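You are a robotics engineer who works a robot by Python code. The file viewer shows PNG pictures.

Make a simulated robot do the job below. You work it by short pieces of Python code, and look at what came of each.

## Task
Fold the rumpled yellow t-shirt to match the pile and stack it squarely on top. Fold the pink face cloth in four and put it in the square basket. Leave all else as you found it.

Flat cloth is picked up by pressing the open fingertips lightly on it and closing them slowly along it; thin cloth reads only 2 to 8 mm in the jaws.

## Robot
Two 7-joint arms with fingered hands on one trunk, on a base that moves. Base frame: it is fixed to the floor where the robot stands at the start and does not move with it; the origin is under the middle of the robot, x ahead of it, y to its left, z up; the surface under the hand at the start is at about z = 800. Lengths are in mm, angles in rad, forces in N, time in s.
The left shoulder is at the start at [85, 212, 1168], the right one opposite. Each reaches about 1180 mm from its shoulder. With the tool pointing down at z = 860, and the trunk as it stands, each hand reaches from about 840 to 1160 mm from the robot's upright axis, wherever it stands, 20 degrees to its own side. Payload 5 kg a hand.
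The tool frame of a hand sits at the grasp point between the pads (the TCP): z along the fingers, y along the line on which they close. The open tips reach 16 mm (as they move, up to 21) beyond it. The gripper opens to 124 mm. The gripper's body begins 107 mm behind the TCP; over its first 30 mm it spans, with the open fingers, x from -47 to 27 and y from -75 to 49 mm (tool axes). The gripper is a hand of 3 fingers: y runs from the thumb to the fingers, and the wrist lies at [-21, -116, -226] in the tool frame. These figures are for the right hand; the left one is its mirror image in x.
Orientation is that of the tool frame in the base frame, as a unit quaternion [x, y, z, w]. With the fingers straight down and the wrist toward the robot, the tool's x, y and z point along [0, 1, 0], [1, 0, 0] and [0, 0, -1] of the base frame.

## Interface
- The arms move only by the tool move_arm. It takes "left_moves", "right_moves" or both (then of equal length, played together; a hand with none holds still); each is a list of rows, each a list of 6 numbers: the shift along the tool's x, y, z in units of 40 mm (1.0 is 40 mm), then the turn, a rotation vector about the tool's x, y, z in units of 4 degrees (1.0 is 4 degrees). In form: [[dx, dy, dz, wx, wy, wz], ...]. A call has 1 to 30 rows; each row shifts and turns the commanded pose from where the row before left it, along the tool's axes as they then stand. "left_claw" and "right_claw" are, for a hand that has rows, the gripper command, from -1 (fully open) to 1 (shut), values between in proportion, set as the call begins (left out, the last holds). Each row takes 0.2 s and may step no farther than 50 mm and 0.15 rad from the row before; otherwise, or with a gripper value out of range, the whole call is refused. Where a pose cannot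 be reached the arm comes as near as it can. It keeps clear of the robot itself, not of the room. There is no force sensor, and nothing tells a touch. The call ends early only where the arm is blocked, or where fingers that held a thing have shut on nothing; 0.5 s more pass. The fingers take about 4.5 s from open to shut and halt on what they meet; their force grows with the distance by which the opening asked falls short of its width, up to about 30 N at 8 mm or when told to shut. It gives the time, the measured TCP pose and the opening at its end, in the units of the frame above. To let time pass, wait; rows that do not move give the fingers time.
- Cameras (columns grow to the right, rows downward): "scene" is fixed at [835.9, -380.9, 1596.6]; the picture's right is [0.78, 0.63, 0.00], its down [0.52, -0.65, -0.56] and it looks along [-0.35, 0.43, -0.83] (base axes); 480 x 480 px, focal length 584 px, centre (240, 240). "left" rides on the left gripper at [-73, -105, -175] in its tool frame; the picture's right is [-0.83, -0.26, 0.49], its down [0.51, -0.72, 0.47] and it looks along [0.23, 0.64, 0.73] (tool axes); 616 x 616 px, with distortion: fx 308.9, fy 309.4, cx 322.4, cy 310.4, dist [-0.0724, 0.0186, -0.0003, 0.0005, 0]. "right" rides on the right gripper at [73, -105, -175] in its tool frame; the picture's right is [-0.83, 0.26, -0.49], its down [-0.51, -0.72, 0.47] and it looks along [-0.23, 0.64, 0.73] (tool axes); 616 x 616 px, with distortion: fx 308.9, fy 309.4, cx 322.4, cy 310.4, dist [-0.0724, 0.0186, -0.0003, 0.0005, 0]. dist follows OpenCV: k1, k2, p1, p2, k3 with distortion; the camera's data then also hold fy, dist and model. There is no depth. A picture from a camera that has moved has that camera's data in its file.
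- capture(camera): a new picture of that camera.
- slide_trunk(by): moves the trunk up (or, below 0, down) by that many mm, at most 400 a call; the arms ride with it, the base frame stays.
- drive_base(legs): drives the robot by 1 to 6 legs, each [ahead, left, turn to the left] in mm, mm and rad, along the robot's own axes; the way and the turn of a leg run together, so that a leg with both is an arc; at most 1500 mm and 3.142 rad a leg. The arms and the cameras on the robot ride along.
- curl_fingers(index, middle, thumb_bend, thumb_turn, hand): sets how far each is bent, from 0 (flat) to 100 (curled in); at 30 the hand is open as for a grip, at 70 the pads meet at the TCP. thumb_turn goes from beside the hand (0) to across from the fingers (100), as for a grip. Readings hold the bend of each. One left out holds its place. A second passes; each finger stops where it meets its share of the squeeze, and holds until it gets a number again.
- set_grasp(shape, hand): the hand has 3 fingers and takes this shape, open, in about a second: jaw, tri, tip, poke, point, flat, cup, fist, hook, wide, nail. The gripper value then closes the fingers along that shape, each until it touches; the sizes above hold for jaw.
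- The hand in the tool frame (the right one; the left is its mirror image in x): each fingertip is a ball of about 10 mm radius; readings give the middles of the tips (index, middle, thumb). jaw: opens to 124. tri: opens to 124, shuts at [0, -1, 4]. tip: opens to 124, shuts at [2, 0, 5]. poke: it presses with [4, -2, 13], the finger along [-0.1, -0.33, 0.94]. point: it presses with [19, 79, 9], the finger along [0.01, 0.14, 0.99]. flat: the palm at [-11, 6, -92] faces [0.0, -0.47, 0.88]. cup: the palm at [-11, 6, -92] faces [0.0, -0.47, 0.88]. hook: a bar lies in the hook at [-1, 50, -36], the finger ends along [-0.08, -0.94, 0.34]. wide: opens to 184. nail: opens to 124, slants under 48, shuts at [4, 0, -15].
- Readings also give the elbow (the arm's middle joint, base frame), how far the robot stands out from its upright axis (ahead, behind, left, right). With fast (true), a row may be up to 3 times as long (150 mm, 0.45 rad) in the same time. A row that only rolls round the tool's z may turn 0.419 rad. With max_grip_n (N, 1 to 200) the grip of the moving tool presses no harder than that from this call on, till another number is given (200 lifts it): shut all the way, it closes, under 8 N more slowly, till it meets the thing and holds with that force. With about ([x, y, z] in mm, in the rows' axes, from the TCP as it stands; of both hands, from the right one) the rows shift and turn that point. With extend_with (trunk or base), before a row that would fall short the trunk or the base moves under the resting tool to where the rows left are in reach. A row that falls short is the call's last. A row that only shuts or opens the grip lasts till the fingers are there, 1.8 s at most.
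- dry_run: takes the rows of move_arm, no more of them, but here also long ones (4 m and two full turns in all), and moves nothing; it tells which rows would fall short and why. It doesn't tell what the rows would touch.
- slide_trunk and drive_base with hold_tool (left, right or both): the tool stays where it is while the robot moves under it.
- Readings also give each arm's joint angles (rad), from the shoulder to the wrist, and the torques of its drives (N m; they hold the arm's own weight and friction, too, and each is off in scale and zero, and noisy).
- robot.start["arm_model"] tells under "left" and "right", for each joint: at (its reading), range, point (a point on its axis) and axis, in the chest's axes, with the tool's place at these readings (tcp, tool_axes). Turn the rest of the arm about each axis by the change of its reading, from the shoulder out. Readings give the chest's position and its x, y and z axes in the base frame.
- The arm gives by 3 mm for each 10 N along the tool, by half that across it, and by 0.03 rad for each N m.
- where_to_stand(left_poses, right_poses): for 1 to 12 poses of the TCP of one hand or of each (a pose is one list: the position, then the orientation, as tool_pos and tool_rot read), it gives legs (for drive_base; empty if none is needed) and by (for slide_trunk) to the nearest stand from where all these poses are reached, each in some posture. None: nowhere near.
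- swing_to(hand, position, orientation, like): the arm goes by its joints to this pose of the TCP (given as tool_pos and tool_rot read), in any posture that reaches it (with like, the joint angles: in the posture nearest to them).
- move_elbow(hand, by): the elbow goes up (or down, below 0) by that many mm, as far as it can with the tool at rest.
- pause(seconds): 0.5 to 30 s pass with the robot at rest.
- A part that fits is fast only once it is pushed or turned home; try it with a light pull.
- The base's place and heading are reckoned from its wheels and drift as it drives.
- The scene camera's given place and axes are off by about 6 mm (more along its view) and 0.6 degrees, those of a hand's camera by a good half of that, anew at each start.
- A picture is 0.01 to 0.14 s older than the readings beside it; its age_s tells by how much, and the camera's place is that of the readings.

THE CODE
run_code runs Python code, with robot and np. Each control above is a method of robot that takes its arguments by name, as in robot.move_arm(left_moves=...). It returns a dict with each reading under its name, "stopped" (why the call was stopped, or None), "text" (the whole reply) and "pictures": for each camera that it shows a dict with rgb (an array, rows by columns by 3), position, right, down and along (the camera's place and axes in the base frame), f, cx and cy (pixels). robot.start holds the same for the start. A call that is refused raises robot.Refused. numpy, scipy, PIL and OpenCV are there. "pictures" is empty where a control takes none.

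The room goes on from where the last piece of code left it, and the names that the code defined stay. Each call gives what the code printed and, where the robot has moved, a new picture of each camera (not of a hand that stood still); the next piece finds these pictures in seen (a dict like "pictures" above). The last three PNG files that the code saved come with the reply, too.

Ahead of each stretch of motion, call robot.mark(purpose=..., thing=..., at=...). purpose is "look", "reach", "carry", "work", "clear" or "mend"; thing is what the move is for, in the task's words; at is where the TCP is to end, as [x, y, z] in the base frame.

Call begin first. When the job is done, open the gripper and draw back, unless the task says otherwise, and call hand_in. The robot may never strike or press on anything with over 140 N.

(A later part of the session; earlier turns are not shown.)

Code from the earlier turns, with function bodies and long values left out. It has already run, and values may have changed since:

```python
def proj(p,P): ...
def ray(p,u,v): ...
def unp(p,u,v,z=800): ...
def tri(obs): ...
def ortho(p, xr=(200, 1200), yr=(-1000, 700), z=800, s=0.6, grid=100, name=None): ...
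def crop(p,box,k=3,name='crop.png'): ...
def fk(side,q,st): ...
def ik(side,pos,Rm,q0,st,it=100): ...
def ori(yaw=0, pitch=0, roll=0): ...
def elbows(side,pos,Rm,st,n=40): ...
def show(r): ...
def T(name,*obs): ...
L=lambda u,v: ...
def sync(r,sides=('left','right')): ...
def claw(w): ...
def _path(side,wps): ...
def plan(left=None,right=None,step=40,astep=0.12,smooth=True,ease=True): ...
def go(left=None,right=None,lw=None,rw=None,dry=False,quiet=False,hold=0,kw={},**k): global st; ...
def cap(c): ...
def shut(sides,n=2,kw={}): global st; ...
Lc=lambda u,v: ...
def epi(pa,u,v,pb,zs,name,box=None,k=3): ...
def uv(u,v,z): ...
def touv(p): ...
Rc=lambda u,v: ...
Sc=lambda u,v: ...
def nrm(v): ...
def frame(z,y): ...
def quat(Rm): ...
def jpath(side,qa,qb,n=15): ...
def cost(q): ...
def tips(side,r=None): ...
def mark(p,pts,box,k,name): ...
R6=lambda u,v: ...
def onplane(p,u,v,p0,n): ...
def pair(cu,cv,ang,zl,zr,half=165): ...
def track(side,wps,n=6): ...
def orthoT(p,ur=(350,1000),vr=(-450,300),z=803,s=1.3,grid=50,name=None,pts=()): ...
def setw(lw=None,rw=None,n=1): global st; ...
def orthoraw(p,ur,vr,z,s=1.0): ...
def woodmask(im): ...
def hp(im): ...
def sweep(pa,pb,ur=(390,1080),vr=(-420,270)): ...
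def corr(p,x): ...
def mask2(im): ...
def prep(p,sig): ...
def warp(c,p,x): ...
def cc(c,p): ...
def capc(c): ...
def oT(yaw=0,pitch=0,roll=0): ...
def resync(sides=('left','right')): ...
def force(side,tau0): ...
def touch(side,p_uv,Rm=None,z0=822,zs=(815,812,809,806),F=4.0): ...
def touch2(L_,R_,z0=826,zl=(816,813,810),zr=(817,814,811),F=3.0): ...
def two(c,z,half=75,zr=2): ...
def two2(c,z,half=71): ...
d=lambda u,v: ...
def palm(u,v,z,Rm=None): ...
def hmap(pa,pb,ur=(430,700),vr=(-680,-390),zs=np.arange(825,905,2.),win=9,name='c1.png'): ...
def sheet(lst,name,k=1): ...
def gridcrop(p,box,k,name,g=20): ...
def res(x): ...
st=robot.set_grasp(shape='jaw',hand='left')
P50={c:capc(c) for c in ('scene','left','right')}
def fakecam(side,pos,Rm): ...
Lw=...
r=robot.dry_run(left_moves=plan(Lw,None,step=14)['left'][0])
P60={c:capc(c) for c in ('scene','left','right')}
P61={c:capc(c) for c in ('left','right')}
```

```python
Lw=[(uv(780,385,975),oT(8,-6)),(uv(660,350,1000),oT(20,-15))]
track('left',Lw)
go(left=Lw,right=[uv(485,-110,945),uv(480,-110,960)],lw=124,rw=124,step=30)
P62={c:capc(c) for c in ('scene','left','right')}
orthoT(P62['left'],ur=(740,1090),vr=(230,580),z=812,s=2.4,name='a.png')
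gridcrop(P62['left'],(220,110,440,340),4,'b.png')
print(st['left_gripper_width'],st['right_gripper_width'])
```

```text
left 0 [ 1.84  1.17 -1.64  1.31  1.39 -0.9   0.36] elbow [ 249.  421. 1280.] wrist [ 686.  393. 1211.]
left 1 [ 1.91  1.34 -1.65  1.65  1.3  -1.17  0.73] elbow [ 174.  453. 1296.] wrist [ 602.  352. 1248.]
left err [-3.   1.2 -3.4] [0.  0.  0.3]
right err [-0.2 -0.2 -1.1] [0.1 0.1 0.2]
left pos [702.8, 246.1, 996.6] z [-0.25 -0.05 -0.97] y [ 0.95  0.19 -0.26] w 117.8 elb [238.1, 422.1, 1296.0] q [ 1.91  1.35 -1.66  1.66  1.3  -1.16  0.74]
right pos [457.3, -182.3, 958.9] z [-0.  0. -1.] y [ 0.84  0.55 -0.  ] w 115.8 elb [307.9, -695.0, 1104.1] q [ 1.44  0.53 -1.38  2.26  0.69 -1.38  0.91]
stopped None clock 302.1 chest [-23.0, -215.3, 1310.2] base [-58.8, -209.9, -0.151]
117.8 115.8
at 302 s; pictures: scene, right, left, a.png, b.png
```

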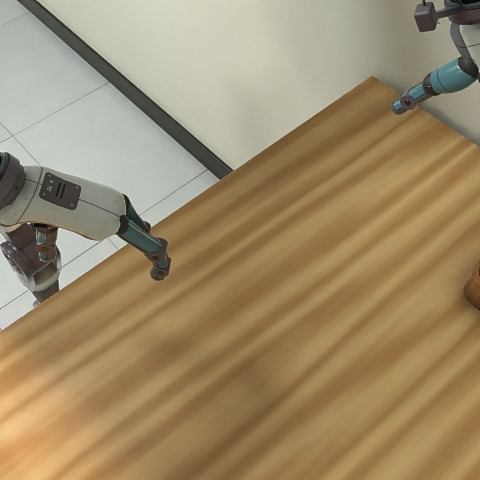

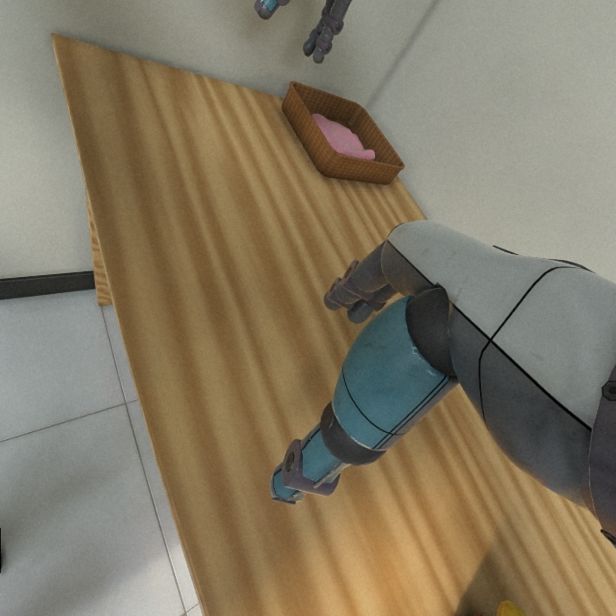

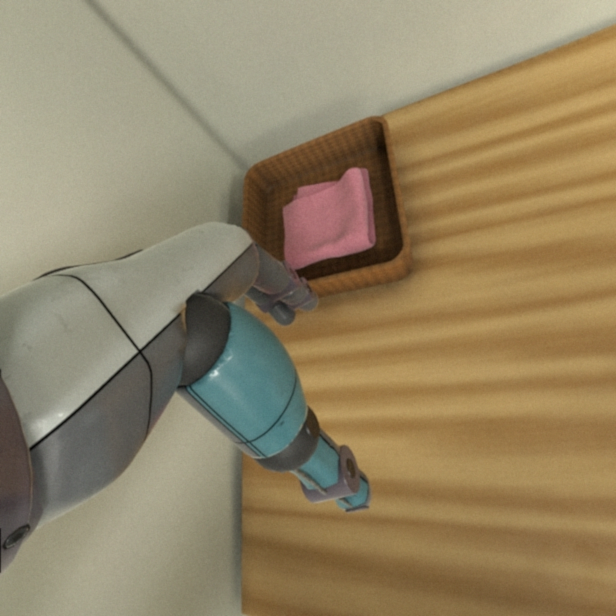

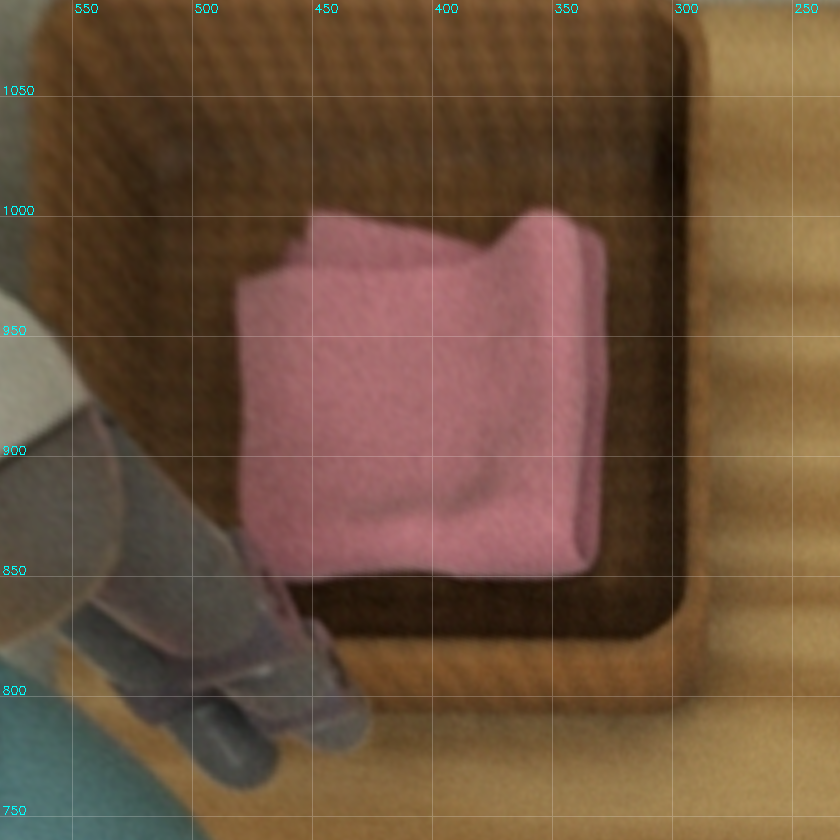

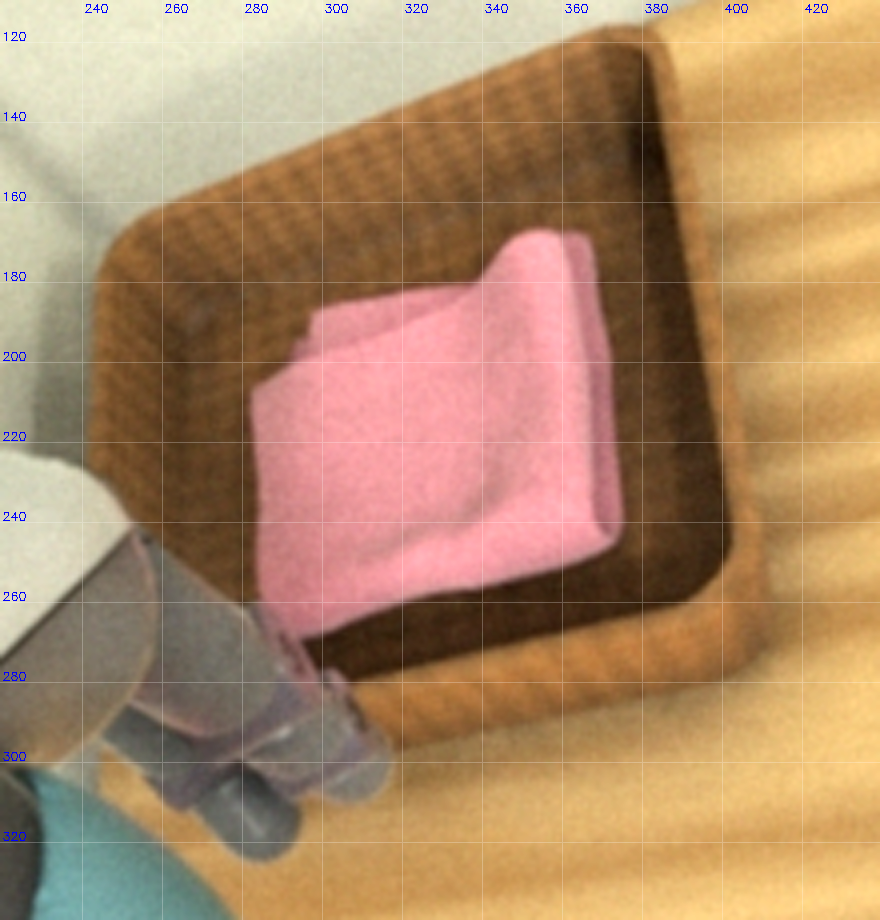

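Request:
hand_in()

```text
Handed in.
```

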